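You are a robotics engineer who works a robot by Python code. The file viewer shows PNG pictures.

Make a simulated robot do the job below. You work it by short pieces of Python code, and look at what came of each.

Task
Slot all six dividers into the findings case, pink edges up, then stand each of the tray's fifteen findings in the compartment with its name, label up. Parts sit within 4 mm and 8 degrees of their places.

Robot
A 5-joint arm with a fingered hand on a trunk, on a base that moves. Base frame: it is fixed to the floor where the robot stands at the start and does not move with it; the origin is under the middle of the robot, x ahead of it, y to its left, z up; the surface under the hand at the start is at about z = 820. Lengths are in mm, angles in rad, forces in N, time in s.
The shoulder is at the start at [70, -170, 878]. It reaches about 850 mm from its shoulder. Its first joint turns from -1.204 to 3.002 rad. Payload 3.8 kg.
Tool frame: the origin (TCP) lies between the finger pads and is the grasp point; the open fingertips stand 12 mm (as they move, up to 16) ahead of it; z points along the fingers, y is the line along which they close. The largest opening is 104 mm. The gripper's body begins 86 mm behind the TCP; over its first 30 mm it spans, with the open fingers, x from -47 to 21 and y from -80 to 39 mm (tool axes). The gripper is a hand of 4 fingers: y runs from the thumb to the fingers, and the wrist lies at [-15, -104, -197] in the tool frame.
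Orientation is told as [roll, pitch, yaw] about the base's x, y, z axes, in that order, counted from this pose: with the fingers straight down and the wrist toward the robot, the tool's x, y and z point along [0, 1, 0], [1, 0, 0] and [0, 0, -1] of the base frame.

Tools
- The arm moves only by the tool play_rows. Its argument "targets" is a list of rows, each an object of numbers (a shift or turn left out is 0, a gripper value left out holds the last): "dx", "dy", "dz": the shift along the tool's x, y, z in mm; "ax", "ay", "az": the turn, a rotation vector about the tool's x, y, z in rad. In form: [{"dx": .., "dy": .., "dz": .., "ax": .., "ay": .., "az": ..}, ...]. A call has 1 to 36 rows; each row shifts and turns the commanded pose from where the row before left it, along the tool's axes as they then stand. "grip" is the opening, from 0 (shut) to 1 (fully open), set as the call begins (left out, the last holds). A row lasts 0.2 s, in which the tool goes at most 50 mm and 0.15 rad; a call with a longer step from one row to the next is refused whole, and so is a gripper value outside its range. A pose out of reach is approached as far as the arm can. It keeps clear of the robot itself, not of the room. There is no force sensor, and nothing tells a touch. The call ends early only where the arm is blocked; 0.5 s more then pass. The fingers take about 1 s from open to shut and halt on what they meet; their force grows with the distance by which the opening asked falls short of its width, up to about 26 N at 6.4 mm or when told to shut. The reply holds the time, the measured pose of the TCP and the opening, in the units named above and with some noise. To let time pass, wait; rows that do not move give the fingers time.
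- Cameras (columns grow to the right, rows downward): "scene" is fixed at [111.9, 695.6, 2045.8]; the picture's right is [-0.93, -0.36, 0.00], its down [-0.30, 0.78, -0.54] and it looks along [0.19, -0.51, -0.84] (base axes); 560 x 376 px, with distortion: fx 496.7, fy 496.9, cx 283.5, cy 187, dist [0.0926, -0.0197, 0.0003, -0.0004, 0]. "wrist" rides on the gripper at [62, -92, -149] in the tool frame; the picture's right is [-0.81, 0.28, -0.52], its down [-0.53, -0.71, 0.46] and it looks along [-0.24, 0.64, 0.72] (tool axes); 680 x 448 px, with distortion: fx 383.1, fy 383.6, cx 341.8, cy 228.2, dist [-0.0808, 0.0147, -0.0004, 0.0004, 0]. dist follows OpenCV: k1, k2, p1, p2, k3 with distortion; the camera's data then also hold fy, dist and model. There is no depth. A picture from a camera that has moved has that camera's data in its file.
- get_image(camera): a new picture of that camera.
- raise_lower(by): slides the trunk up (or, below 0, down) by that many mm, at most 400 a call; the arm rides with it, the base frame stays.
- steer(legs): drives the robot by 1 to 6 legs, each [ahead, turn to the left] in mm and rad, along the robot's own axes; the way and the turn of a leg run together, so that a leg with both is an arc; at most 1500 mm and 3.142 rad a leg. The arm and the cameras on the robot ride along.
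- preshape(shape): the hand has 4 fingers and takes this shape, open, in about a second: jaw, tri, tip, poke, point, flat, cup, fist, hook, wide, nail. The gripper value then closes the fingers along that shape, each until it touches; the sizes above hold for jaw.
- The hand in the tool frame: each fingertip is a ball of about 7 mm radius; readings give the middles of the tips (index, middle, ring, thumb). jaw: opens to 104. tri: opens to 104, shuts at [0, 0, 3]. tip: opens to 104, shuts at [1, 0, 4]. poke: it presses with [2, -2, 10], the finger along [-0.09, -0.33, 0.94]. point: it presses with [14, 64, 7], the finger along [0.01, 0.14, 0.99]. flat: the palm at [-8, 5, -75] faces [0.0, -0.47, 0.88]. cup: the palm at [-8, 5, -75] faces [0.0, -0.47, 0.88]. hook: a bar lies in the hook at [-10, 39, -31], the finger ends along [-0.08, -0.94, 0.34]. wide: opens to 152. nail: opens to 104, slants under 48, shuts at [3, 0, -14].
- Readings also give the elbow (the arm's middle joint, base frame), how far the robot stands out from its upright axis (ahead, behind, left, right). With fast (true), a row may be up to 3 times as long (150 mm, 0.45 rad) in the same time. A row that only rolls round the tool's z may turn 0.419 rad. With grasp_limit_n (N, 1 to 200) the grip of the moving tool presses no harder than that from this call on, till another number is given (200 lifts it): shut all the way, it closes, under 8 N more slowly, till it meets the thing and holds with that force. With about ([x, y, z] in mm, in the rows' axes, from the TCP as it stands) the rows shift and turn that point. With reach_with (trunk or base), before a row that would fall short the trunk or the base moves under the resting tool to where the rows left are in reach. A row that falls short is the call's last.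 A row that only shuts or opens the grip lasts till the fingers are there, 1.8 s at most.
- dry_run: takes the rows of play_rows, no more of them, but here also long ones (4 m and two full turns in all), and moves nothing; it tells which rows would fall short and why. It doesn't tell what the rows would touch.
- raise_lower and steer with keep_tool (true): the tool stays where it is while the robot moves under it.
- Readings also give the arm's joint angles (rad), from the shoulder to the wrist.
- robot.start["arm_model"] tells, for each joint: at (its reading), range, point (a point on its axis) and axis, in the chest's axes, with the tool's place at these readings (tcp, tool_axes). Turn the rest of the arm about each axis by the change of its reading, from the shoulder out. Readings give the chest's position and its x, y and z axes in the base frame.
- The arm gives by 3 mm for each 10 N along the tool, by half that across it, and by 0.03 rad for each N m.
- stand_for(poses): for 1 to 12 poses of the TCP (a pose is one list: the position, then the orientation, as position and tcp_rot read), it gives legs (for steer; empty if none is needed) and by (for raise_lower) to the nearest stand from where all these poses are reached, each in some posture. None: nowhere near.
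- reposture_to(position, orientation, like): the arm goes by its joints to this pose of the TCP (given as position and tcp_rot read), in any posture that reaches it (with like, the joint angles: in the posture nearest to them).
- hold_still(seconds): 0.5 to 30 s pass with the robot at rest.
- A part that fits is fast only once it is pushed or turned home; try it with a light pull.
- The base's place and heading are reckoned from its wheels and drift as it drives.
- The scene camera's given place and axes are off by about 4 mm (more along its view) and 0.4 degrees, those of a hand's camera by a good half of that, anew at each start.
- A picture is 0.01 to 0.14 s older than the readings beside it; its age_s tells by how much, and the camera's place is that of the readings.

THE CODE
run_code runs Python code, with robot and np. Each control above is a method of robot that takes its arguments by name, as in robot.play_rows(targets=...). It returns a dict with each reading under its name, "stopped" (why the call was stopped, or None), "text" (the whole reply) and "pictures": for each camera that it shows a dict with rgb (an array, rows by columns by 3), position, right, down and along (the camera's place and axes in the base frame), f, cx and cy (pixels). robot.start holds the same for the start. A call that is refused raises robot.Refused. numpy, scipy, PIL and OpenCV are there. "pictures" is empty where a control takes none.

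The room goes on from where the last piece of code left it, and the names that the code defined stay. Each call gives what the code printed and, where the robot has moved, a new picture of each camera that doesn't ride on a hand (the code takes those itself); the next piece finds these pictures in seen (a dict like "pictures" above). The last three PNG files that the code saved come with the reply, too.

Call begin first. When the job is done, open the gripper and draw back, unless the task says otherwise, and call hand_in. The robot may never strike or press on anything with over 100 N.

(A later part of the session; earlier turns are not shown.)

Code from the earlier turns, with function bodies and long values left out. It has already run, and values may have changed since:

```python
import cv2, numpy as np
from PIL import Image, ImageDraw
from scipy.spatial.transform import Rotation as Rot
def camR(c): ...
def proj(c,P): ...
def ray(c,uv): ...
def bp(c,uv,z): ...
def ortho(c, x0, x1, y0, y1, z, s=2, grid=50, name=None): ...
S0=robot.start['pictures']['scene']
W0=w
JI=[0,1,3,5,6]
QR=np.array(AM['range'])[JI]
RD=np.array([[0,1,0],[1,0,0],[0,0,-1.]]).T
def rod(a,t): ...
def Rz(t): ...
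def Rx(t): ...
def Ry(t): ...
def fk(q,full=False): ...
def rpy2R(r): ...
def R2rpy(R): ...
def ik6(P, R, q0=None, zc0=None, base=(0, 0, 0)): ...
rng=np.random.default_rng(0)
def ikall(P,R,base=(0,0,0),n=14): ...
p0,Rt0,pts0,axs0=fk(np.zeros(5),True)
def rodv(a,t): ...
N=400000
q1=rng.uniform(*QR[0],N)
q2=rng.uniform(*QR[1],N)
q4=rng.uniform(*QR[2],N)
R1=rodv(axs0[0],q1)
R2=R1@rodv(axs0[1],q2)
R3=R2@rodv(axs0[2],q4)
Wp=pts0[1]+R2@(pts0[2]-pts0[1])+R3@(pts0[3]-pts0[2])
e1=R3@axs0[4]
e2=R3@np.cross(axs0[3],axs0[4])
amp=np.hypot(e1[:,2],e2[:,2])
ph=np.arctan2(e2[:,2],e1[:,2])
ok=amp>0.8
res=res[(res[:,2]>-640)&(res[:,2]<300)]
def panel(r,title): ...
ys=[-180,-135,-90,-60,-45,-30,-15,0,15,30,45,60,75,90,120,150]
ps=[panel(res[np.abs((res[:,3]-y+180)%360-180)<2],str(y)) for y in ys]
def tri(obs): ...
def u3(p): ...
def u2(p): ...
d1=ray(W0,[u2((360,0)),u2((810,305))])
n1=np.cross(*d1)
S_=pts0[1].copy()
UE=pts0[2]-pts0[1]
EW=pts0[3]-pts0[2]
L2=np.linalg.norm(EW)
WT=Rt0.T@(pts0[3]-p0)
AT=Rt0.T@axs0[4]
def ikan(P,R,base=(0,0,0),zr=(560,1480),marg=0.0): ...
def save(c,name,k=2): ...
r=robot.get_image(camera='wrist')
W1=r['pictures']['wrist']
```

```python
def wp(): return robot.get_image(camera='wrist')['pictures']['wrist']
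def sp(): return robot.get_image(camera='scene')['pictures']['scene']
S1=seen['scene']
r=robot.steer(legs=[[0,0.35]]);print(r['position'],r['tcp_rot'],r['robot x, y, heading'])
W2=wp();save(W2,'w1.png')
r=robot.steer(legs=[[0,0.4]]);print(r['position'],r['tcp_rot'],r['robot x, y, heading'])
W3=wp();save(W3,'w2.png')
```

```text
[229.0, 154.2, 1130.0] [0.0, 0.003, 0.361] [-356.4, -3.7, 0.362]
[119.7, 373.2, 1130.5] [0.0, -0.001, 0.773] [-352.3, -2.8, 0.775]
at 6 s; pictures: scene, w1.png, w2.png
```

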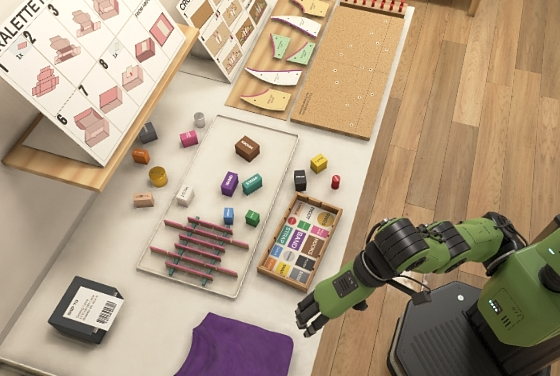

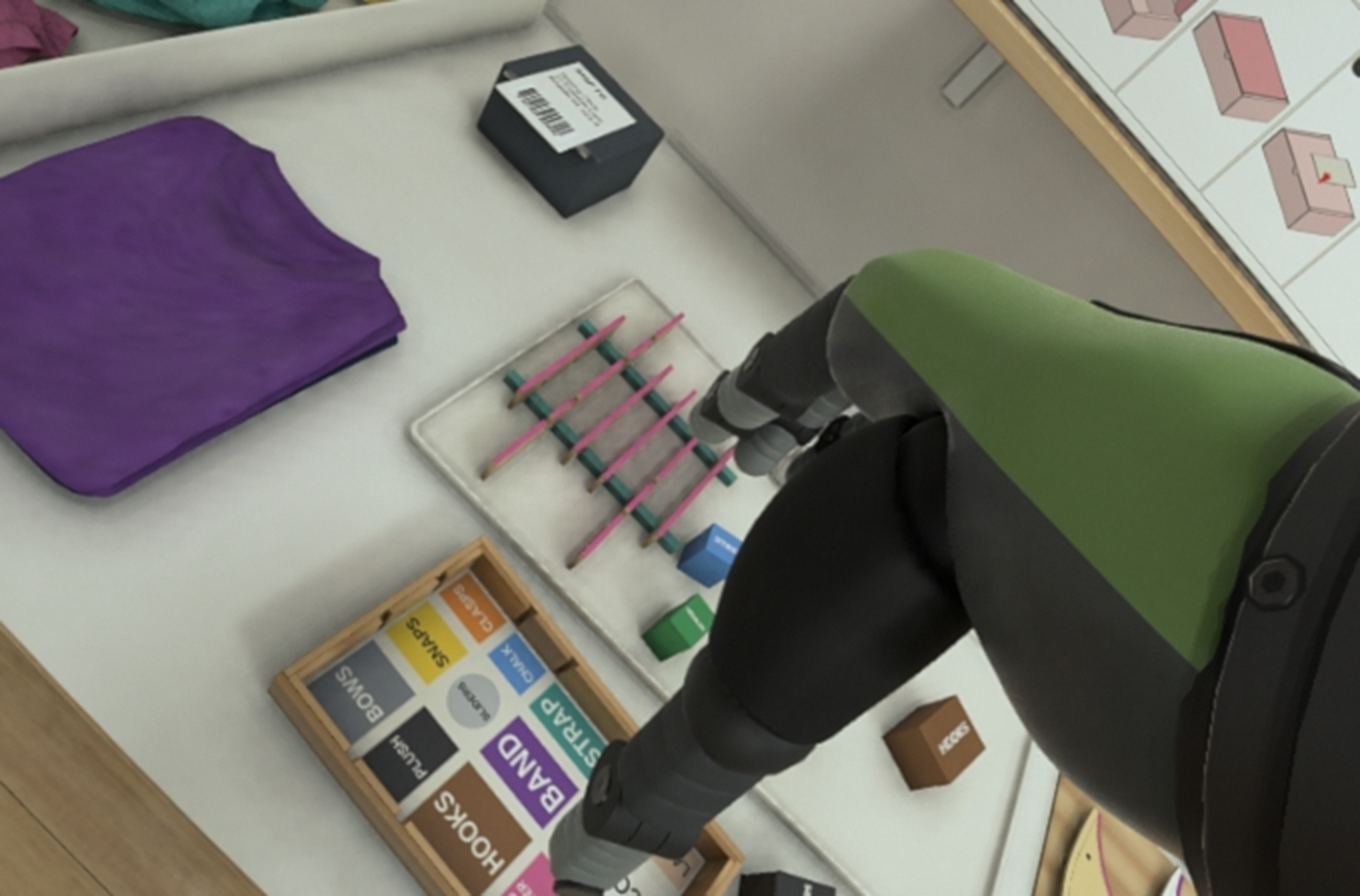

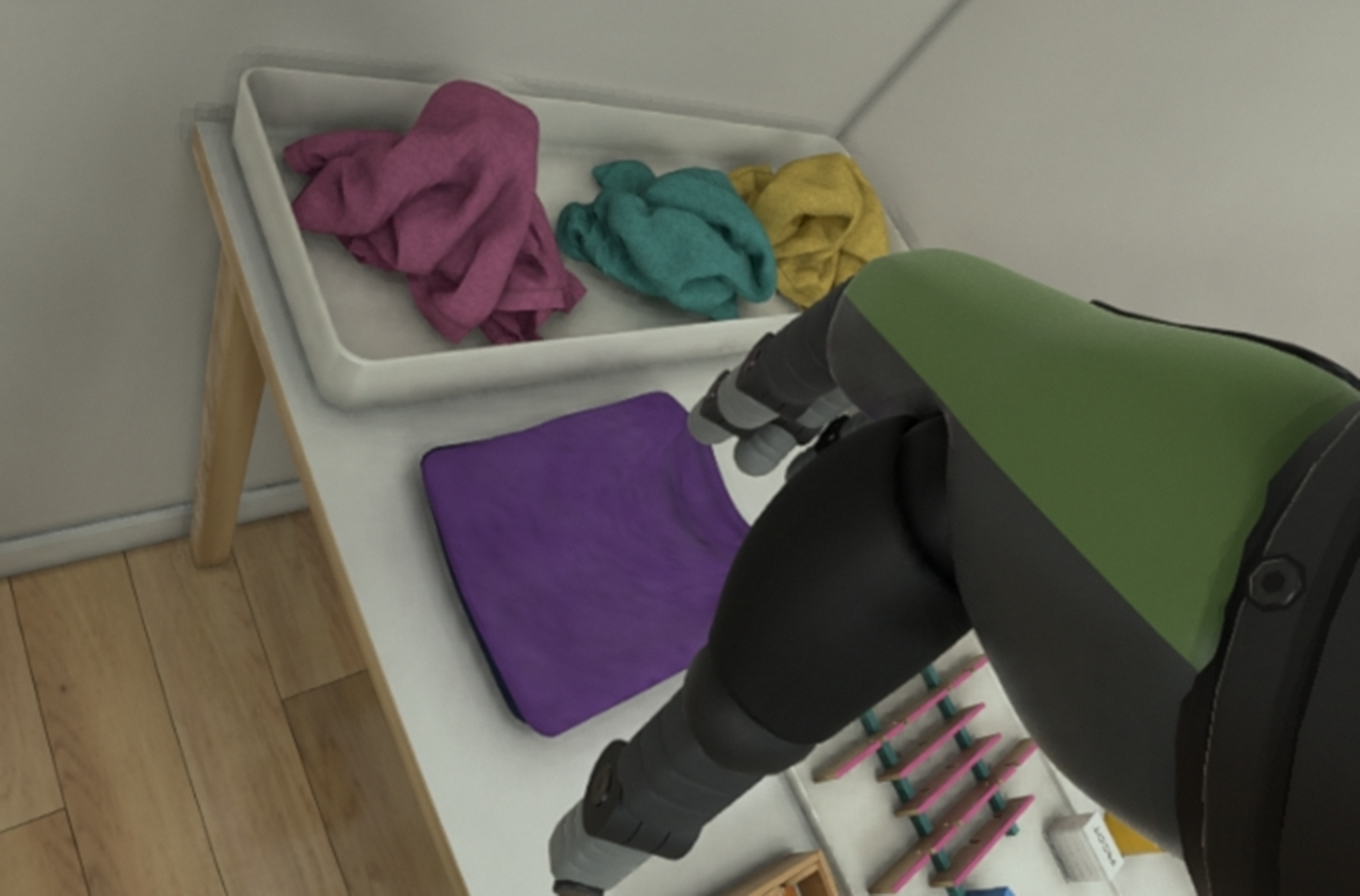

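```python
print('leg/wall',bp(W3,[u2((210,565)),u2((0,580)),u2((305,510))],0).round())
print('table',bp(W3,[u2((197,124)),u2((465,890)),u2((350,405))],820).round())
def crop(c,u0,v0,u1,v1,k,name,step=10):
    im=cv2.resize(c['rgb'][v0:v1,u0:u1],None,fx=k,fy=k,interpolation=cv2.INTER_CUBIC).copy()
    for u in range(int(np.ceil(u0/step)*step),u1,step):
        x=int((u-u0+.5)*k); cv2.line(im,(x,0),(x,8),(255,0,0),1)
        if u%(2*step)==0: cv2.putText(im,str(u),(x-12,22),0,.45,(255,0,0),1,cv2.LINE_AA)
    for v in range(int(np.ceil(v0/step)*step),v1,step):
        y=int((v-v0+.5)*k); cv2.line(im,(0,y),(8,y),(255,0,0),1)
        if v%(2*step)==0: cv2.putText(im,str(v),(10,y+4),0,.45,(255,0,0),1,cv2.LINE_AA)
    if name: Image.fromarray(im).save(name)
    return im
crop(W1,10,20,220,190,7,'c1.png')
crop(W3,390,310,540,448,8,'c2.png')
ortho(W1,200,400,-60,260,823,s=4,name='o.png');
```

```text
leg/wall [[ 151.  803.    0.]
 [-108.  840.    0.]
 [ 308.  867.    0.]]
table [[109. 851. 820.]
 [142. 304. 820.]
 [162. 606. 820.]]
at 6 s; pictures: c1.png, c2.png, o.png
```

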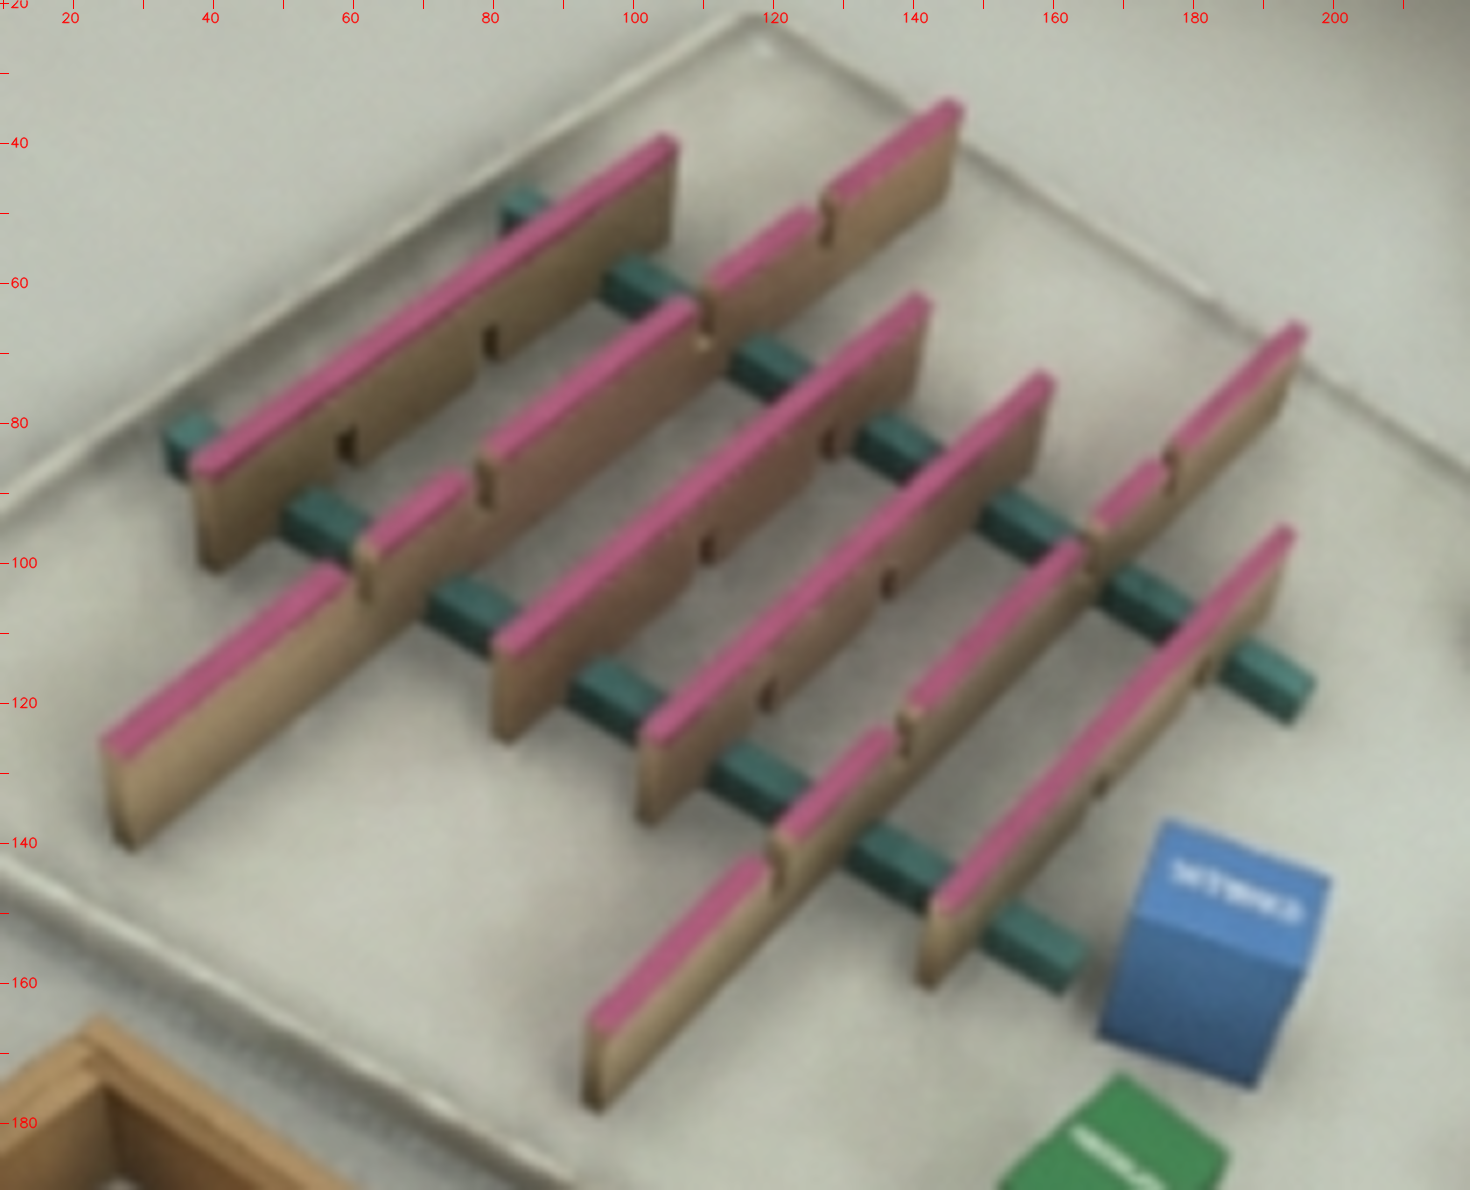

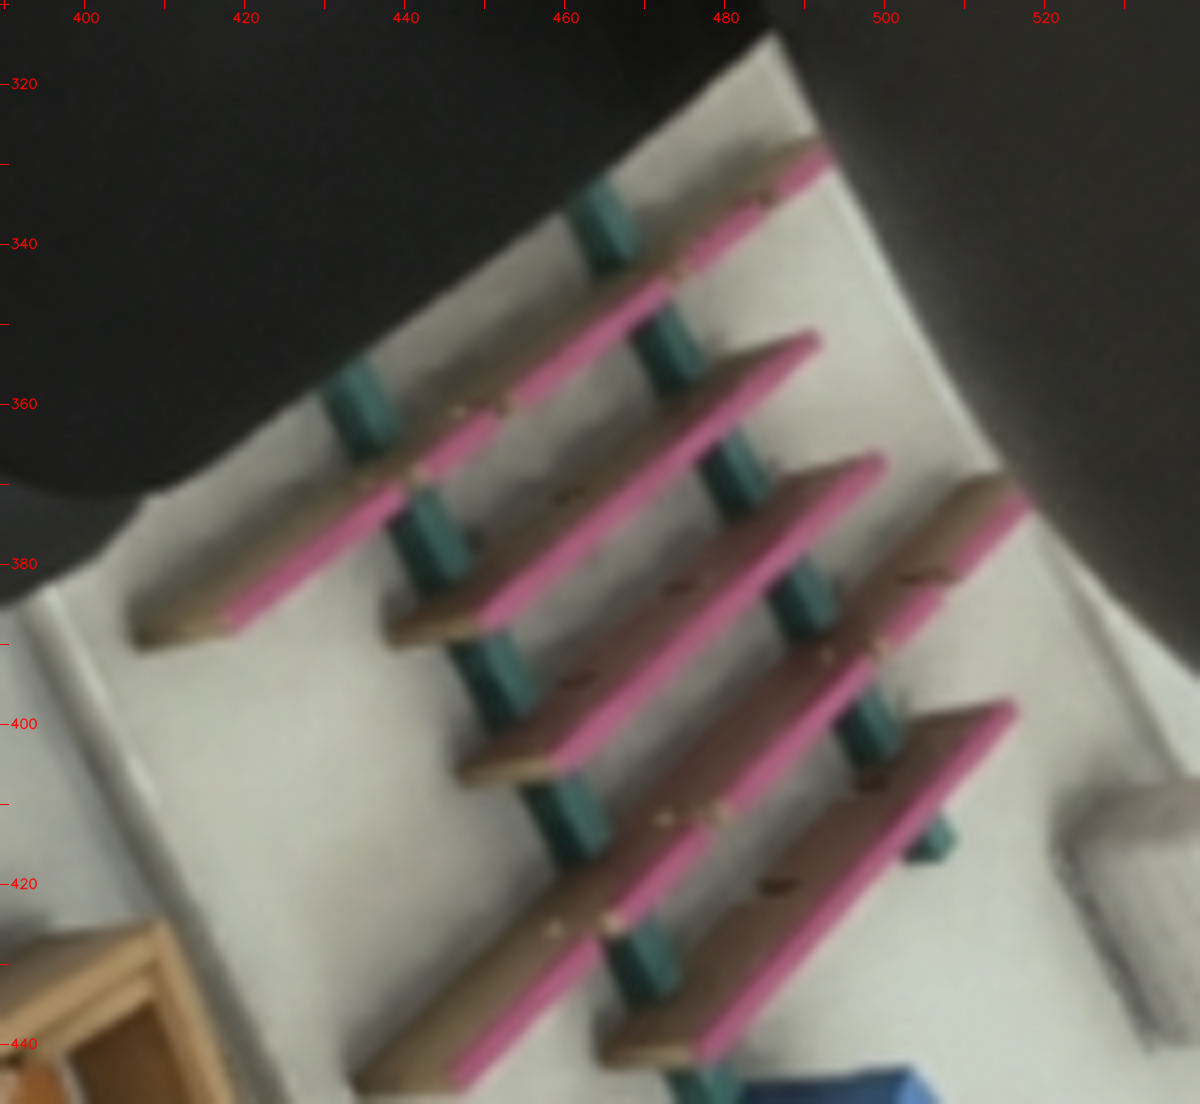

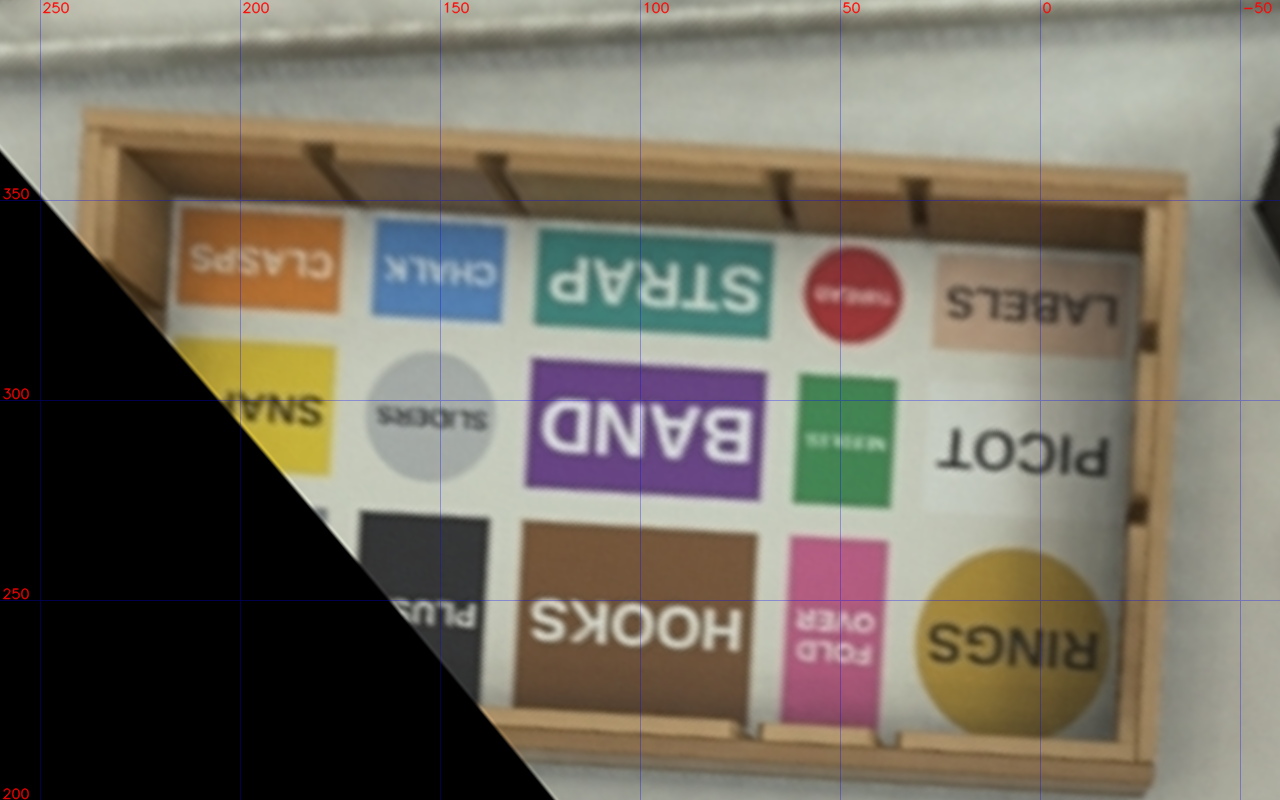

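```python
import time
for i in range(4):
    r=robot.hold_still(seconds=0.5);print(r['position'],r['tcp_rot'],r['robot x, y, heading'],r['chest position'],r['chest axes'][0],wp()['position'])
def boxd(P,lo,hi):
    d=np.maximum(np.maximum(np.array(lo)-P,P-np.array(hi)),0); return np.linalg.norm(d,axis=1)
OBST={'shelf':((672,-220,1125),(900,310,1170)),'poster':((690,-200,1170),(900,290,1700)),'wall':((870,-2000,0),(1000,2000,3000)),'wall2':((-2000,835,0),(1000,1000,3000)),
 'printer':((630,400,800),(790,550,930)),'basket':((130,590,800),(900,850,930)),'poster2':((660,-800,800),(900,-340,1160)),'table':((140,-1200,780),(900,850,870))}
HANDS=np.array([[-12,-104,-197,48],[-12,-75,-160,45],[-12,-40,-125,45],[-12,0,-95,42],[-12,35,-70,36],[62,-92,-149,32]],float)
def spheres(x,base):
    p,R,pts,axs=fk(x[:5],True)
    L=[np.r_[pts[1]+(pts[2]-pts[1])*t,58] for t in np.linspace(0,1,6)]+[np.r_[pts[2]+(pts[3]-pts[2])*t,55] for t in np.linspace(0.2,1,5)]
    L+=[np.r_[p+R@h[:3],h[3]] for h in HANDS]
    L=np.array(L);L[:,:3]=L[:,:3]@Rz(base[2]).T+[base[0],base[1],x[5]]
    return L
def clear(x,base,det=False,skip=()):
    L=spheres(x,base);d={}
    for k,(lo,hi) in OBST.items():
        if k in skip: continue
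        LL=L[:11] if k=='table' else L
        d[k]=(boxd(LL[:,:3],lo,hi)-LL[:,3]).min()
    return d if det else min(d.values())
def selfclear(x):
    L=spheres(x,(0,0,0))[3:];z=x[5]
    return min((boxd(L[:,:3],lo,hi)-L[:,3]).min() for lo,hi in [((-110,-110,z-220),(120,110,z+60)),((-90,-90,z),(130,90,z+330)),((-270,-90,0),(-90,90,max(z+200,1200)))])
def sens(x):
    p,Rr,pts,axs=fk(x[:5],True)
    J=np.zeros((6,6));J[:3,:5]=np.cross(axs,p-pts).T;J[3:,:5]=axs.T;J[2,5]=1
    Ji=np.linalg.inv(J)
    return np.hypot(Ji[5,0],Ji[5,1]),np.linalg.norm(Ji[5,3:])*np.pi/180,np.linalg.norm(Ji[:5,:2],axis=1).max()*1000
def baseok(b,xmax=40):
    return b[0]<xmax and b[1]<460 and b[1]>-600 and b[0]>-600 and np.hypot(b[0]-140,b[1]-790)>430
def evalpose(P,R,b,lift=60):
    best=None
    for x in ikan(P,R,b,zr=(1060,1487-lift)):
        m=min((x[:5]-QR[:,0]).min(),(QR[:,1]-x[:5]).min())
        if m<.05: continue
        s=sens(x); xl=x.copy();xl[5]+=lift
        c=min(clear(x,b),clear(xl,b)); sc=selfclear(x)
        score=min(m/.25,1)+min(c/50,1)*1.5+min(sc/40,1)-s[0]*.4-s[1]*.04-s[2]*.03
        if c<5 or sc<5: continue
        if best is None or score>best[0]: best=(score,x,m,c,sc,s)
    return best
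def Rd(yaw,pitch=0,roll=0): return Rz(np.radians(yaw))@Ry(np.radians(pitch))@Rx(np.radians(roll))@RD
def search(poses,n=2500,top=4,xmax=40,hr=(-60,120),lift=60):
    out=[]
    for i in range(n):
        b=(rng.uniform(-400,xmax),rng.uniform(-400,460),np.radians(rng.uniform(*hr)))
        if not baseok(b,xmax):continue
        es=[]
        for P,R in poses:
            e=evalpose(P,R,b,lift)
            if e is None:break
            es.append(e)
        else: out.append((min(e[0] for e in es),b,es))
    out.sort(key=lambda t:-t[0])
    print(len(out),'found')
    for s,b,es in out[:top]:
        print('  %.2f'%s,np.round([b[0],b[1],np.degrees(b[2])]))
        for e in es: print('       ',e[1].round(2),'m%.2f c%.0f sc%.0f'%e[2:5],np.round(e[5],1))
    return out
t=time.time()
for nm,ps in [('rack -88',[((535,220,845),Rd(-88))]),('rack 92',[((535,220,845),Rd(92))]),('case 0',[((290,95,850),Rd(-3))]),('case 87',[((290,95,850),Rd(87))]),('case -93',[((290,95,850),Rd(-93))]),('case 177',[((290,95,850),Rd(177))])]:
    print(nm);search(ps)
print(time.time()-t)
```

```text
[120.0, 372.8, 1130.4] [0.0, -0.001, 0.773] [-352.3, -2.8, 0.775] [-349.5, -1.0, 879.3] [0.7161, 0.698, -0.0001] [  11.5  352.8 1279.7]
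[120.0, 372.8, 1130.3] [0.0, -0.001, 0.773] [-352.3, -2.8, 0.775] [-349.5, -1.0, 879.3] [0.7161, 0.698, -0.0001] [  11.5  352.9 1279.7]
[119.9, 372.9, 1130.4] [0.0, -0.001, 0.773] [-352.3, -2.8, 0.775] [-349.5, -1.0, 879.3] [0.716, 0.6981, -0.0001] [  11.3  352.9 1279.7]
[119.8, 372.9, 1130.4] [0.0, -0.001, 0.773] [-352.3, -2.8, 0.775] [-349.5, -1.0, 879.3] [0.7159, 0.6982, -0.0001] [  11.3  352.9 1279.7]
rack -88
52 found
  2.46 [-128.   86.   71.]
        [   0.64    0.62    0.28   -1.47    2.26 1398.02] m0.25 c74 sc131 [1.5 6.9 5.2]
  2.37 [-164.  297.   54.]
        [   0.49    0.66    0.5    -1.42    2.04 1396.61] m0.46 c74 sc131 [1.6 8.6 5. ]
  2.22 [-139.  156.   63.]
        [   0.52    0.6     0.55   -1.57    2.19 1392.37] m0.43 c74 sc123 [ 1.7 10.4  5.6]
  2.22 [-207.  322.   57.]
        [   0.64    0.78    0.26   -1.32    1.92 1350.32] m0.23 c74 sc151 [1.8 7.3 5.3]
rack 92
376 found
  2.96 [ 34. -17.  65.]
        [  -0.87    1.93    1.94   -0.08    1.56 1215.98] m0.28 c64 sc193 [0.9 1.  4. ]
  2.96 [ 14. 131.  50.]
        [  -0.9     1.92    1.92    0.09    1.33 1224.9 ] m0.25 c65 sc194 [1.  1.3 3.6]
  2.94 [32. 76. 55.]
        [  -0.87    1.95    1.99   -0.02    1.43 1213.2 ] m0.28 c66 sc191 [1.  0.9 4. ]
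  2.94 [  37. -157.   78.]
        [  -0.87    2.01    1.78   -0.05    1.82 1196.9 ] m0.28 c65 sc187 [0.9 2.3 3.7]
case 0
246 found
  2.76 [-140.  403.   -1.]
        [  -0.94    2.31    2.23   -0.68    2.33 1191.71] m0.21 c122 sc164 [0.5 5.7 6. ]
  2.73 [-179.  444.   20.]
        [  -0.93    1.43    1.84   -0.5     1.75 1320.82] m0.22 c122 sc203 [0.9 3.  6.2]
  2.65 [-104.  421.    6.]
        [  -0.94    1.7     2.2    -0.73    1.83 1255.54] m0.21 c122 sc203 [0.9 2.7 7.4]
  2.60 [-214.  424.   10.]
        [  -1.01    2.05    1.95   -0.53    2.23 1240.27] m0.14 c122 sc186 [0.4 4.3 5. ]
case 87
528 found
  3.01 [-257. -120.   66.]
        [  -0.9     1.84    1.8    -0.      1.55 1240.64] m0.26 c122 sc198 [0.9 1.1 3.6]
  2.98 [-217. -125.   64.]
        [  -0.88    1.9     1.96   -0.14    1.59 1227.51] m0.27 c122 sc194 [0.9 0.9 4.1]
  2.98 [-262. -158.   74.]
        [  -0.92    1.71    1.7     0.01    1.52 1270.28] m0.23 c122 sc203 [0.8 0.9 3.5]
  2.97 [-186. -251.   76.]
        [  -0.88    1.99    1.93   -0.23    1.84 1214.28] m0.27 c122 sc189 [0.8 2.  4.2]
case -93
45 found
  2.58 [-396.  221.   53.]
        [   0.54    0.67    0.29   -1.28    2.06 1422.21] m0.25 c122 sc134 [1.4 5.9 4.6]
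  2.54 [-376.  412.   39.]
        [   0.5     0.72    0.33   -1.17    1.84 1405.84] m0.30 c122 sc140 [1.4 5.9 4.8]
  2.51 [-359.  409.   37.]
        [   0.43    0.68    0.48   -1.23    1.87 1418.87] m0.44 c122 sc133 [1.3 7.3 5.2]
  2.46 [-326.  -88.   72.]
        [   0.67    0.54    0.28   -1.53    2.41 1416.54] m0.24 c122 sc121 [1.5 6.8 5.3]
case 177
41 found
  2.47 [   7. -243.   88.]
        [  -0.98    2.2     1.98    0.43    0.85 1213.43] m0.17 c122 sc174 [1.3 2.8 3.7]
  2.38 [  -6. -399.   98.]
        [  -0.86    2.2     1.56    0.83    1.06 1142.23] m0.29 c122 sc172 [1.8 6.6 4.6]
  2.35 [ -30. -172.   75.]
        [  -0.93    2.35    2.05    0.5     0.79 1184.59] m0.22 c122 sc160 [1.8 3.4 5.1]
  2.35 [  30. -260.   86.]
        [  -0.82    2.31    2.06    0.47    1.   1153.64] m0.25 c122 sc162 [2.1 3.9 5.6]
22.69836735725403
at 8 s; pictures: scene
```

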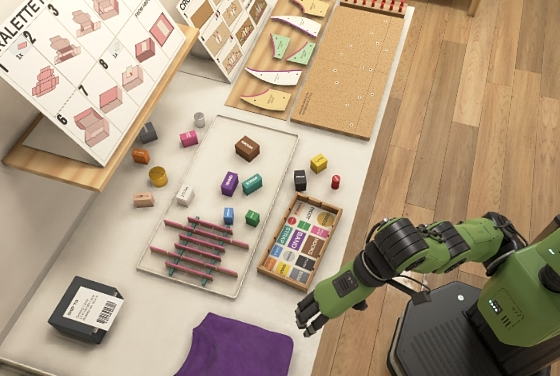

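```python
ST={}
def upd(r):
    if 'position' in r: ST.update({k:v for k,v in r.items() if k!='pictures'})
    if r.get('stopped'): print('STOPPED:',r['stopped'])
    return r
def tcp(): return np.array(ST['position'],float)
def Rt(): return rpy2R(ST['tcp_rot'])
def base():
    a=ST['chest axes'][0]; return (ST['chest position'][0],ST['chest position'][1],np.arctan2(a[1],a[0]))
def qnow(): return np.r_[np.array(ST['joint angles'])[JI],ST['chest position'][2]]
def q7(x): return [float(x[0]),float(x[1]),0,float(x[2]),0,float(x[3]),float(x[4])]
def show():
    b=base();print('tcp',tcp(),'rpy',np.degrees(ST['tcp_rot']).round(1),'open',ST['opening'],'base',np.round([b[0],b[1],np.degrees(b[2])],1),'q',qnow(),'t',ST['t'])
def fkw(x,b):
    p,R=fk(x[:5]);B=Rz(b[2]);return B@p+[b[0],b[1],x[5]],B@R
upd(robot.raise_lower(by=400));upd(robot.raise_lower(by=80))
upd(robot.steer(legs=[[0,-0.775]]));show()
b=base();P=np.array([-60,-480,950.]);R=Rd(5)
xs=ikan(P,R,b);print(xs)
x=xs[0];P[2]+=qnow()[5]-x[5];print(P)
r=upd(robot.reposture_to(position=P.tolist(),orientation=R2rpy(R).tolist(),like=q7(x)));print(r['text']);show()
W4=wp();save(W4,'w.png')
```

```text
tcp [ 245.7  -61.9 1609.8] rpy [ 0.   0.  -0.3] open 103.6 base [-350.     0.7   -0.3] q [   2.217   -0.155    0.374   -1.944    0.155 1358.3  ] t 17.5
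[array([  -0.941,    1.333,    1.66 ,   -0.031,    1.259, 1449.086])]
[ -60.    -480.     859.214]
t: 26.8
position: [-59.7, -479.4, 859.4]
tcp_rot: [0.003, -0.002, 0.091]
opening: 103.9
shape: jaw
fingertips: [[5.8, 58.0, 3.6], [-10.7, 59.1, 4.0], [-27.6, 59.0, -0.1], [0.1, -59.2, 2.5]]
joint angles: [-0.939, 1.332, 0.0, 1.66, 0.0, -0.026, 1.257]
elbow: [-330.4, -497.4, 1286.7]
trunk travel left (down, up): [-811.0, 129.0]
robot x, y, heading: [-353.3, -3.6, -0.005]
stands out: [370.0, 272.0, 309.0, 576.0]
chest position: [-350.1, -0.1, 1358.3]
chest axes: [[1.0, -0.0052, -0.0001], [0.0052, 1.0, 0.0003], [0.0001, -0.0003, 1.0]]
tcp [ -59.7 -479.4  859.4] rpy [ 0.2 -0.1  5.2] open 103.9 base [-350.1   -0.1   -0.3] q [  -0.939    1.332    1.66    -0.026    1.257 1358.3  ] t 26.8
at 27 s; pictures: scene, w.png
```

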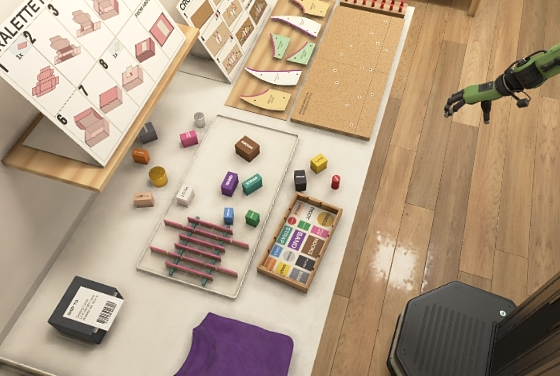

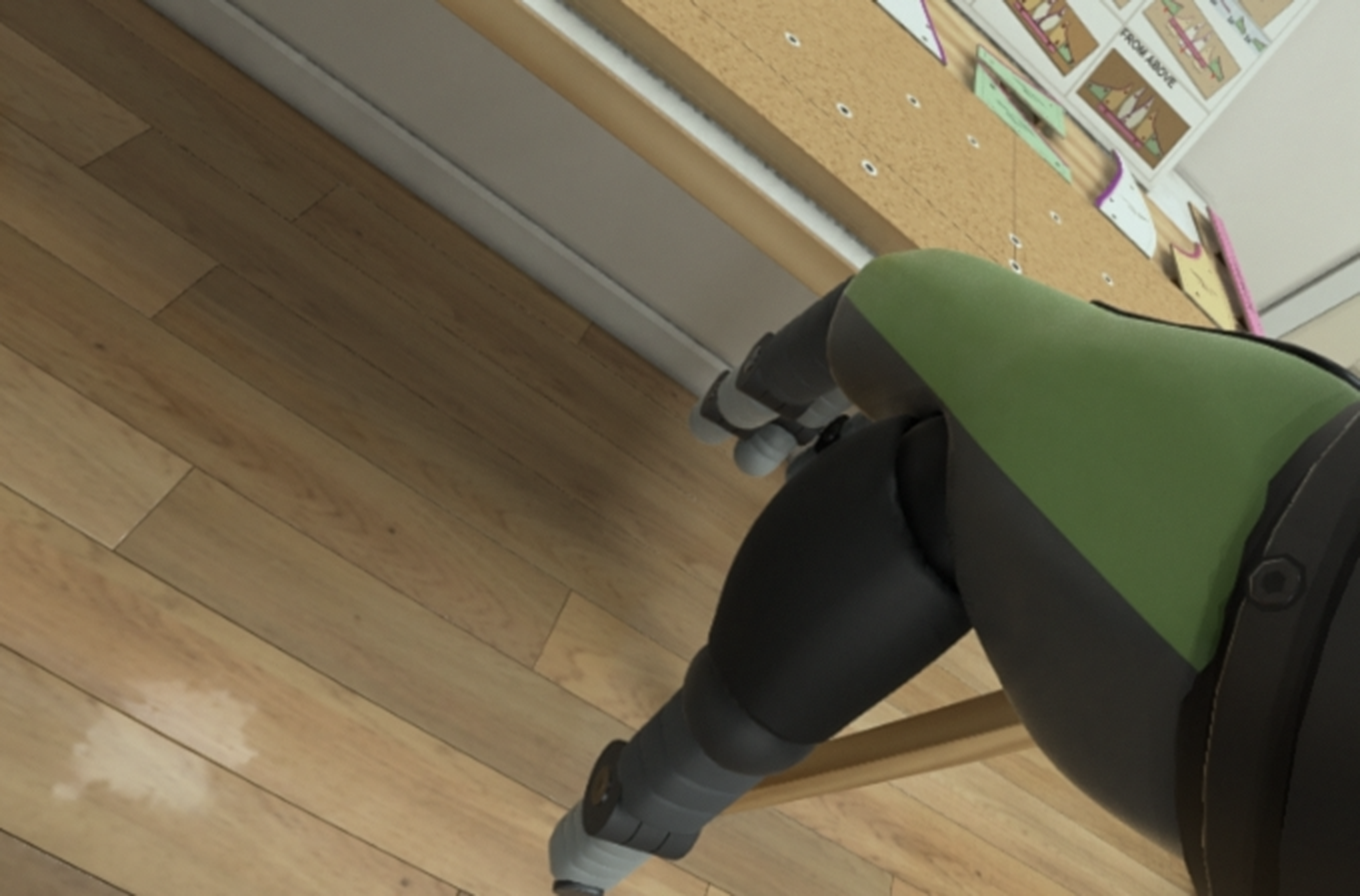

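```python
print(robot.dry_run(targets=[{'dz':-10}]*12)['text'])
print(robot.dry_run(targets=[{'dy':10}]*8)['text'])
print(robot.dry_run(targets=[{'az':-.1}]*8)['text'])
r=upd(robot.play_rows(targets=[{'dz':-10}]*12));print(r['text']);show()
```

```text
would fall short: row 1, 2, 3, 4, 5, 6, 7, 8, 9, 10, 11, 12 (row 1: the arm can't take that pose from this posture; short by 10.0 mm and 0.0 rad; no clear posture reaches the last pose from here; it does with the base -300.0 mm ahead and 0.0 to the left and the trunk moved by -150.0; with reach_with the robot looks for a place from which the rows are in reach)
fingertips at the last pose, as now bent (base frame): [[-3.0, -469.0, 976.0], [0.0, -486.0, 975.0], [1.0, -503.0, 979.0], [-119.0, -485.0, 977.0]]
would fall short: row 1, 2, 3, 4, 5, 6, 7, 8 (row 1: the arm can't take that pose from this posture; short by 8.0 mm and 0.0 rad; no clear posture reaches the last pose from here; with reach_with the robot looks for a place from which the rows are in reach)
fingertips at the last pose, as now bent (base frame): [[77.0, -462.0, 856.0], [80.0, -479.0, 855.0], [81.0, -496.0, 859.0], [-39.0, -478.0, 857.0]]
would fall short: row 1, 2, 3, 4, 5, 6, 7, 8 (row 1: the arm can't take that pose from this posture; short by 1.0 mm and 0.052 rad; no clear posture reaches the last pose from here; with reach_with the robot looks for a place from which the rows are in reach)
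fingertips at the last pose, as now bent (base frame): [[-28.0, -431.0, 856.0], [-14.0, -441.0, 855.0], [-1.0, -452.0, 859.0], [-97.0, -526.0, 857.0]]
t: 27.0
position: [-60.0, -479.4, 859.4]
tcp_rot: [0.005, -0.001, 0.092]
opening: 103.9
shape: jaw
fingertips: [[5.8, 58.0, 3.6], [-10.7, 59.1, 4.0], [-27.6, 59.0, -0.1], [0.1, -59.2, 2.5]]
joint angles: [-0.941, 1.332, 0.0, 1.66, 0.0, -0.026, 1.257]
elbow: [-330.4, -497.4, 1286.7]
out of reach, approached as far as the arm can: row 1 (row 1: the arm can't take that pose from this posture; short by 10.0 mm and 0.0 rad)
joints allow a turn about the tool's z of: [0.0, 0.0]
trunk travel left (down, up): [-811.0, 129.0]
robot x, y, heading: [-353.3, -3.6, -0.005]
stands out: [370.0, 272.0, 309.0, 576.0]
chest position: [-350.4, -0.1, 1358.3]
chest axes: [[1.0, -0.0052, 0.0001], [0.0052, 1.0, 0.0003], [-0.0001, -0.0003, 1.0]]
tcp [ -60.  -479.4  859.4] rpy [ 0.3 -0.1  5.3] open 103.9 base [-350.4   -0.1   -0.3] q [  -0.941    1.332    1.66    -0.026    1.257 1358.3  ] t 27.0
at 27 s; pictures: scene
```

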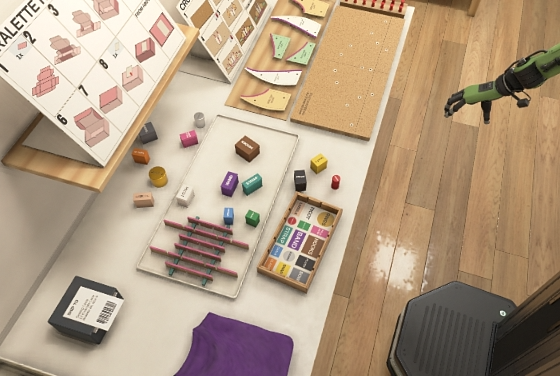

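```python
t0=ST['t']
for d in (100,-5,-1,1,5):
    r=upd(robot.raise_lower(by=d));show()
def solve(P,R,x0=None):
    x0=qnow() if x0 is None else x0
    x,e=ik6(P,R,x0[:5],x0[5],base())
    return x,e
for dP,yaw in [((2,0,0),5),((2,1,0),5),((2,1,0),5.5),((30,1,0),15)]:
    P=np.array([-60,-480,960.])+dP;R=Rd(yaw)
    x,e=solve(P,R);P[2]+=qnow()[5]-x[5]
    r=upd(robot.reposture_to(position=P.tolist(),orientation=R2rpy(R).tolist(),like=q7(x)));print('want',P,yaw,x);show()
```

```text
tcp [ -59.4 -479.7  958.8] rpy [ 0.3 -0.1  5. ] open 103.9 base [-348.6   -1.2   -0.3] q [  -0.941    1.333    1.663   -0.033    1.262 1458.   ] t 28.7
tcp [ -58.9 -481.1  954.6] rpy [ 0.3 -0.1  5. ] open 103.9 base [-350.4   -1.3   -0.3] q [  -0.939    1.333    1.662   -0.031    1.262 1453.4  ] t 29.4
tcp [ -59.3 -479.5  952.2] rpy [ 0.2 -0.1  5. ] open 103.9 base [-348.6   -1.4   -0.3] q [  -0.939    1.333    1.662   -0.031    1.26  1451.5  ] t 30.0
tcp [ -59.3 -479.5  952.4] rpy [ 0.2 -0.1  5. ] open 103.9 base [-348.6   -1.4   -0.3] q [  -0.939    1.333    1.662   -0.031    1.26  1451.6  ] t 30.5
tcp [ -58.4 -480.8  959.9] rpy [ 0.2 -0.1  5.1] open 103.9 base [-349.4   -1.7   -0.3] q [  -0.939    1.332    1.662   -0.031    1.26  1459.3  ] t 31.3
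want [ -58.    -480.     960.991] 5 [  -0.94     1.335    1.669   -0.041    1.261 1458.309]
tcp [ -57.7 -479.2  960.8] rpy [ 0.2 -0.2  5. ] open 103.9 base [-349.5   -1.6   -0.3] q [  -0.937    1.335    1.663   -0.035    1.264 1459.2  ] t 31.9
want [ -58.    -479.     960.966] 5 [  -0.94     1.335    1.672   -0.044    1.261 1458.234]
tcp [ -57.4 -480.   961.1] rpy [ 0.2 -0.1  5. ] open 103.9 base [-349.5   -1.6   -0.3] q [  -0.939    1.335    1.665   -0.037    1.264 1459.2  ] t 32.5
want [ -58.    -479.     961.268] 5.5 [  -0.942    1.338    1.67    -0.036    1.257 1457.932]
tcp [ -57.6 -480.   961.1] rpy [ 0.1 -0.3  5.3] open 103.9 base [-349.5   -1.6   -0.3] q [  -0.939    1.335    1.663   -0.03     1.257 1459.2  ] t 33.0
want [ -30.   -479.    986.58] 15 [  -0.957    1.479    1.639    0.092    1.263 1432.62 ]
tcp [ -29.3 -478.4  986.4] rpy [ 0.2 -0.3 15.1] open 103.9 base [-349.6    0.6   -0.3] q [  -0.955    1.478    1.63     0.103    1.264 1458.6  ] t 33.9
at 34 s; pictures: scene
```

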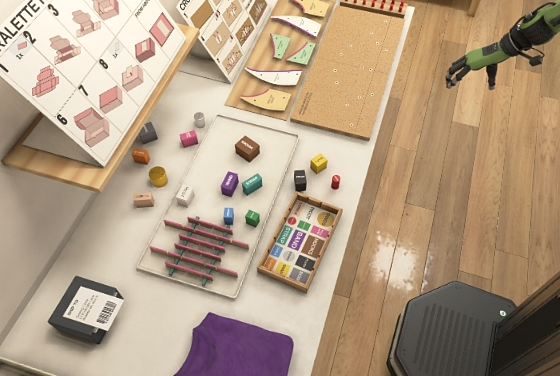

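```python
def search2(poses,n=4000,top=4,xr=(-400,40),yr=(-500,460),hr=(-60,120),lift=60):
    out=[]
    for i in range(n):
        b=(rng.uniform(*xr),rng.uniform(*yr),np.radians(rng.uniform(*hr)))
        if not baseok(b,xr[1]):continue
        es=[]
        for P,R in poses:
            e=evalpose(P,R,b,lift)
            if e is None:break
            es.append(e)
        else: out.append((min(e[0] for e in es),b,es))
    out.sort(key=lambda t:-t[0])
    print(len(out),'found')
    for s,b,es in out[:top]:
        print('  %.2f'%s,np.round([b[0],b[1],np.degrees(b[2])]))
        for e in es: print('       ',e[1].round(2),'m%.2f c%.0f sc%.0f'%e[2:5],np.round(e[5],1))
    return out
o=search2([((273,97,850),Rd(177)),((313,97,850),Rd(177)),((530,262,845),Rd(92)),((530,175,845),Rd(92))],xr=(-100,50),yr=(-400,50),hr=(60,110))
o=search2([((290,170,850),Rd(87)),((290,30,850),Rd(87)),((530,232,845),Rd(92)),((530,145,845),Rd(92))],xr=(-200,50),yr=(-400,300),hr=(30,110))
```

```text
412 found
  2.54 [  48. -273.   92.]
        [  -0.85    2.26    2.09    0.36    1.02 1171.02] m0.30 c122 sc167 [1.7 3.  4.8]
        [  -0.96    2.18    1.96    0.43    0.91 1209.  ] m0.20 c122 sc175 [1.3 2.8 3.7]
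        [  -0.92    2.09    1.47    0.1     2.09 1169.41] m0.23 c70 sc182 [1.  4.4 4.2]
        [  -0.92    1.81    1.63   -0.06    1.81 1242.25] m0.23 c70 sc199 [0.8 1.4 3.6]
  2.53 [  48. -286.   94.]
        [  -0.87    2.22    2.05    0.37    1.01 1181.39] m0.28 c122 sc170 [1.6 2.9 4.4]
        [  -0.97    2.15    1.92    0.45    0.91 1215.38] m0.18 c122 sc178 [1.2 2.9 3.6]
        [  -0.94    2.07    1.43    0.12    2.1  1172.79] m0.22 c70 sc184 [1.  4.3 4.2]
        [  -0.93    1.79    1.59   -0.04    1.82 1245.73] m0.22 c70 sc200 [0.8 1.3 3.6]
  2.52 [  43. -257.   90.]
        [  -0.86    2.26    2.12    0.35    0.99 1173.8 ] m0.29 c122 sc167 [1.7 2.8 4.9]
        [  -0.97    2.19    1.98    0.42    0.88 1211.94] m0.19 c122 sc175 [1.3 2.7 3.7]
        [  -0.91    2.09    1.5     0.09    2.07 1169.36] m0.24 c70 sc182 [1.  4.3 4.1]
        [  -0.92    1.81    1.65   -0.06    1.79 1242.52] m0.23 c70 sc199 [0.8 1.3 3.6]
  2.49 [  28. -309.   95.]
        [  -0.9     2.2     1.93    0.47    1.   1188.6 ] m0.25 c122 sc173 [1.4 3.3 3.9]
        [  -0.98    2.13    1.8     0.55    0.91 1215.38] m0.18 c122 sc179 [1.1 3.4 3.7]
        [  -0.94    2.08    1.29    0.25    2.12 1151.95] m0.21 c70 sc183 [1.2 5.1 4.7]
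        [  -0.93    1.82    1.48    0.06    1.86 1232.97] m0.22 c70 sc199 [0.8 1.9 3.8]
255 found
  2.63 [-122. -129.   84.]
        [  -0.93    1.51    2.06   -0.46    1.47 1291.23] m0.22 c122 sc205 [0.9 2.1 5.4]
        [  -0.95    0.9     1.77   -0.16    0.86 1415.61] m0.21 c122 sc161 [0.8 6.5 4. ]
        [  -0.91    1.79    1.14    0.51    1.68 1195.12] m0.24 c70 sc200 [1.3 4.2 4.6]
        [  -0.93    1.57    1.15    0.5     1.46 1264.4 ] m0.22 c70 sc205 [1.  3.5 4. ]
  2.58 [ -96. -185.   91.]
        [  -0.93    1.56    2.07   -0.54    1.62 1281.88] m0.23 c122 sc205 [0.9 2.1 5.9]
        [  -0.89    0.83    1.78   -0.27    0.88 1422.21] m0.26 c122 sc151 [1.  9.6 4.4]
        [  -0.92    1.75    1.13    0.45    1.73 1208.05] m0.23 c70 sc202 [1.2 3.8 4.5]
        [  -0.93    1.52    1.17    0.42    1.5  1279.84] m0.23 c70 sc205 [1.  3.2 3.9]
  2.56 [-102. -156.   85.]
        [  -0.92    1.66    2.14   -0.55    1.63 1262.39] m0.23 c122 sc204 [0.9 1.9 5.9]
        [  -0.94    0.93    1.89   -0.29    0.9  1393.51] m0.21 c122 sc165 [0.9 6.7 4.3]
        [  -0.91    1.84    1.2     0.45    1.74 1189.23] m0.24 c70 sc198 [1.3 4.  4.5]
        [  -0.93    1.61    1.23    0.41    1.51 1262.49] m0.23 c70 sc205 [1.  3.  3.9]
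  2.56 [ -86. -178.   89.]
        [  -0.93    1.61    2.13   -0.59    1.64 1270.68] m0.23 c122 sc205 [0.9 2.2 6.3]
        [  -0.9     0.83    1.84   -0.31    0.86 1413.29] m0.25 c122 sc152 [1.1 9.4 4.5]
        [  -0.92    1.77    1.2     0.4     1.73 1212.16] m0.23 c70 sc201 [1.2 3.4 4.3]
        [  -0.93    1.53    1.23    0.37    1.49 1282.89] m0.23 c70 sc205 [0.9 2.9 3.8]
at 34 s; pictures: none, as the robot has not moved
```

```python
from scipy.spatial.transform import Slerp
BH=[]; CMD={}
_upd=upd
def upd(r):
    if 'position' in r:
        ST.update({k:v for k,v in r.items() if k!='pictures'})
        a=ST['chest axes'][0]; BH.append((ST['chest position'][0],ST['chest position'][1],np.arctan2(a[1],a[0])))
    if r.get('stopped'): print('STOPPED:',r['stopped'])
    return r
def base(): return tuple(np.mean(BH[-30:],0))
def zc(): return 547.2-ST['trunk travel left (down, up)'][0]
CMD['zc']=1458.2
def trunk(d):
    while abs(d)>0.05:
        s=float(np.clip(d,-400,400)); r=upd(robot.raise_lower(by=s)); d-=s
        CMD['zc']+=s
        if 'P' in CMD: CMD['P']=CMD['P']+[0,0,s]
        if abs(CMD['zc']-zc())>1.5:
            print('trunk differs',CMD['zc'],zc())
            if 'P' in CMD: CMD['P']=CMD['P']+[0,0,zc()-CMD['zc']]
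            CMD['zc']=zc()
        if r.get('stopped'): raise RuntimeError('trunk stopped')
def armto(x):
    xx=np.r_[x[:5],CMD['zc']]; P,R=fkw(xx,base())
    r=upd(robot.reposture_to(position=P.tolist(),orientation=R2rpy(R).tolist(),like=q7(x)))
    CMD.update(P=P,R=R,q=np.array(x[:5]))
    if r.get('stopped'): raise RuntimeError('arm stopped')
    if np.abs(qnow()[:5]-x[:5]).max()>.08: print('joints differ',qnow(),x)
def xcmd(): return np.r_[CMD['q'],CMD['zc']]
def plan(P,R,x0=None,b=None,dzmax=45):
    b=base() if b is None else b; x0=xcmd() if x0 is None else x0
    P0,R0=fkw(x0,b); P=np.array(P,float)
    ang=Rot.from_matrix(R@R0.T).magnitude(); n=int(max(1,np.ceil(np.linalg.norm((P-P0)[:2])/10),np.ceil(ang/.04)))
    sl=Slerp([0,1],Rot.from_matrix([R0,R])); xs=[x0];x=x0
    for t in np.linspace(0,1,n+1)[1:]:
        x,e=ik6(P0+(P-P0)*t,sl(t).as_matrix(),x[:5],x[5],b)
        if e>.3 or np.abs(x[:5]-xs[-1][:5]).max()>.3: raise RuntimeError('no path at t=%.2f e=%.1f %s'%(t,e,x))
        xs.append(x)
    way=[x0]
    for i in range(1,len(xs)):
        if i==len(xs)-1 or abs(xs[i+1][5]-way[-1][5])>dzmax or np.abs(xs[i+1][:5]-way[-1][:5]).max()>.45: way.append(xs[i])
    return way
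def checkway(way,b=None,skip=()):
    b=base() if b is None else b; c=1e9;zmin=1e9
    for a,e in zip(way[:-1],way[1:]):
        for t in np.linspace(0,1,6):
            x=a+(e-a)*t;x[5]=max(a[5],e[5]); c=min(c,clear(x,b,skip=skip)); zmin=min(zmin,fkw(x,b)[0][2])
    return c,zmin
def runway(way):
    for x in way[1:]:
        d=x[5]-CMD['zc']
        if d>0.3: trunk(d)
        if np.abs(x[:5]-CMD['q']).max()>1e-4: armto(x)
        if d<-0.3: trunk(d)
def move(P,R=None,minc=15,skip=(),dzmax=45):
    R=CMD['R'] if R is None else R
    way=plan(P,R,dzmax=dzmax); c,zmin=checkway(way,skip=skip)
    if c<minc: raise RuntimeError('clearance %.0f'%c)
    if zmin<min(P[2],CMD['P'][2])-12: raise RuntimeError('dips to %.0f'%zmin)
    runway(way)
def sweep(legs,x=None,b=None):
    b=np.array(base() if b is None else b);x=xcmd() if x is None else x;c=1e9;col=1e9
    for d,t in legs:
        n=int(max(abs(d)/20,abs(t)/.04))+1
        for i in range(n):
            b=b+[d/n*np.cos(b[2]+t/n/2),d/n*np.sin(b[2]+t/n/2),t/n]; c=min(c,clear(x,b))
            for p in [(-272,-90),(-272,90),(-90,-90),(-90,90)]:
                w_=Rz(b[2])[:2,:2]@p+b[:2]; col=min(col,(165-0.035*w_[1])-w_[0])
            col=min(col,835-b[1]-345,np.hypot(b[0]-140,b[1]-790)-380)
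    return c,col,b
def wrap(a): return (a+np.pi)%(2*np.pi)-np.pi
def legs_to(g,b=None):
    b=base() if b is None else b; d=np.array(g[:2])-b[:2]; L=np.linalg.norm(d); h=np.arctan2(d[1],d[0]); opts=[]
    if L<3: return [[[0,float(wrap(g[2]-b[2]))]]]
    for s,hh in ((1,h),(-1,wrap(h+np.pi))):
        opts.append([[0,float(wrap(hh-b[2]))],[float(s*L),0],[0,float(wrap(g[2]-hh))]])
    opts.sort(key=lambda l:abs(l[0][1])+abs(l[2][1]))
    return opts
def drive(legs):
    c,col,e=sweep(legs)
    if c<30 or col<20: raise RuntimeError('drive clearance %.0f %.0f'%(c,col))
    BH.clear(); r=upd(robot.steer(legs=legs))
    CMD['P'],CMD['R']=fkw(xcmd(),base())
    if r.get('stopped'): raise RuntimeError('drive stopped')
upd(robot.hold_still(seconds=.5))
CMD['q']=qnow()[:5];CMD['zc']=zc();CMD['P'],CMD['R']=fkw(xcmd(),base())
move((-30,-330,1010),Rd(35));show()
for l in legs_to((35,-265,np.radians(91))): print(l,sweep(l))
```

```text
tcp [ -29.7 -329.6 1010.3] rpy [ 0.   0.2 35. ] open 103.9 base [-349.7    0.3   -0.3] q [  -0.993    1.649    2.065   -0.14     1.138 1443.6  ] t 36.8
[[0, -0.5985493802660091], [467.3558767743865, 0], [0, 2.191998952712276]] (np.float64(81.10203800178542), np.float64(50.81253601603433), array([  35.   , -265.   ,    1.588]))
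[[0, 2.543043273323784], [-467.3558767743865, 0], [0, -0.949593700877517]] (np.float64(90.79424169516221), np.float64(-132.92314632767517), array([  35.   , -265.   ,    1.588]))
at 37 s; pictures: scene
```

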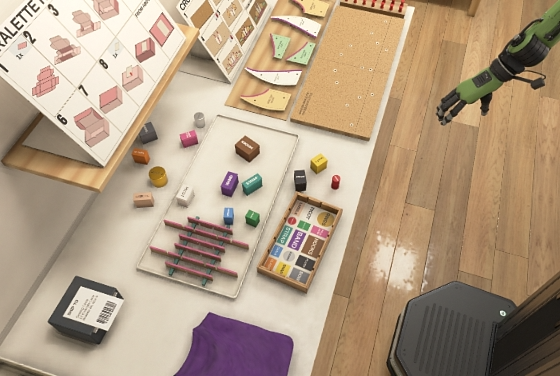

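```python
l=legs_to((35,-265,np.radians(91)))[0]
drive(l[:2]);show()
drive([[0,float(wrap(np.radians(91)-base()[2]))]]);show()
W5=wp();save(W5,'w.png')
```

```text
tcp [ 118.  -708.7 1010.4] rpy [0.1 0.1 1.9] open 103.9 base [  30.7 -257.9  -33.4] q [  -0.995    1.648    2.063   -0.138    1.136 1444.3  ] t 41.3
tcp [ 330.9   91.4 1010.9] rpy [  0.1   0.2 130.5] open 103.9 base [  32.1 -258.8   95.1] q [  -0.993    1.649    2.065   -0.14     1.138 1444.4  ] t 46.8
at 47 s; pictures: scene, w.png
```

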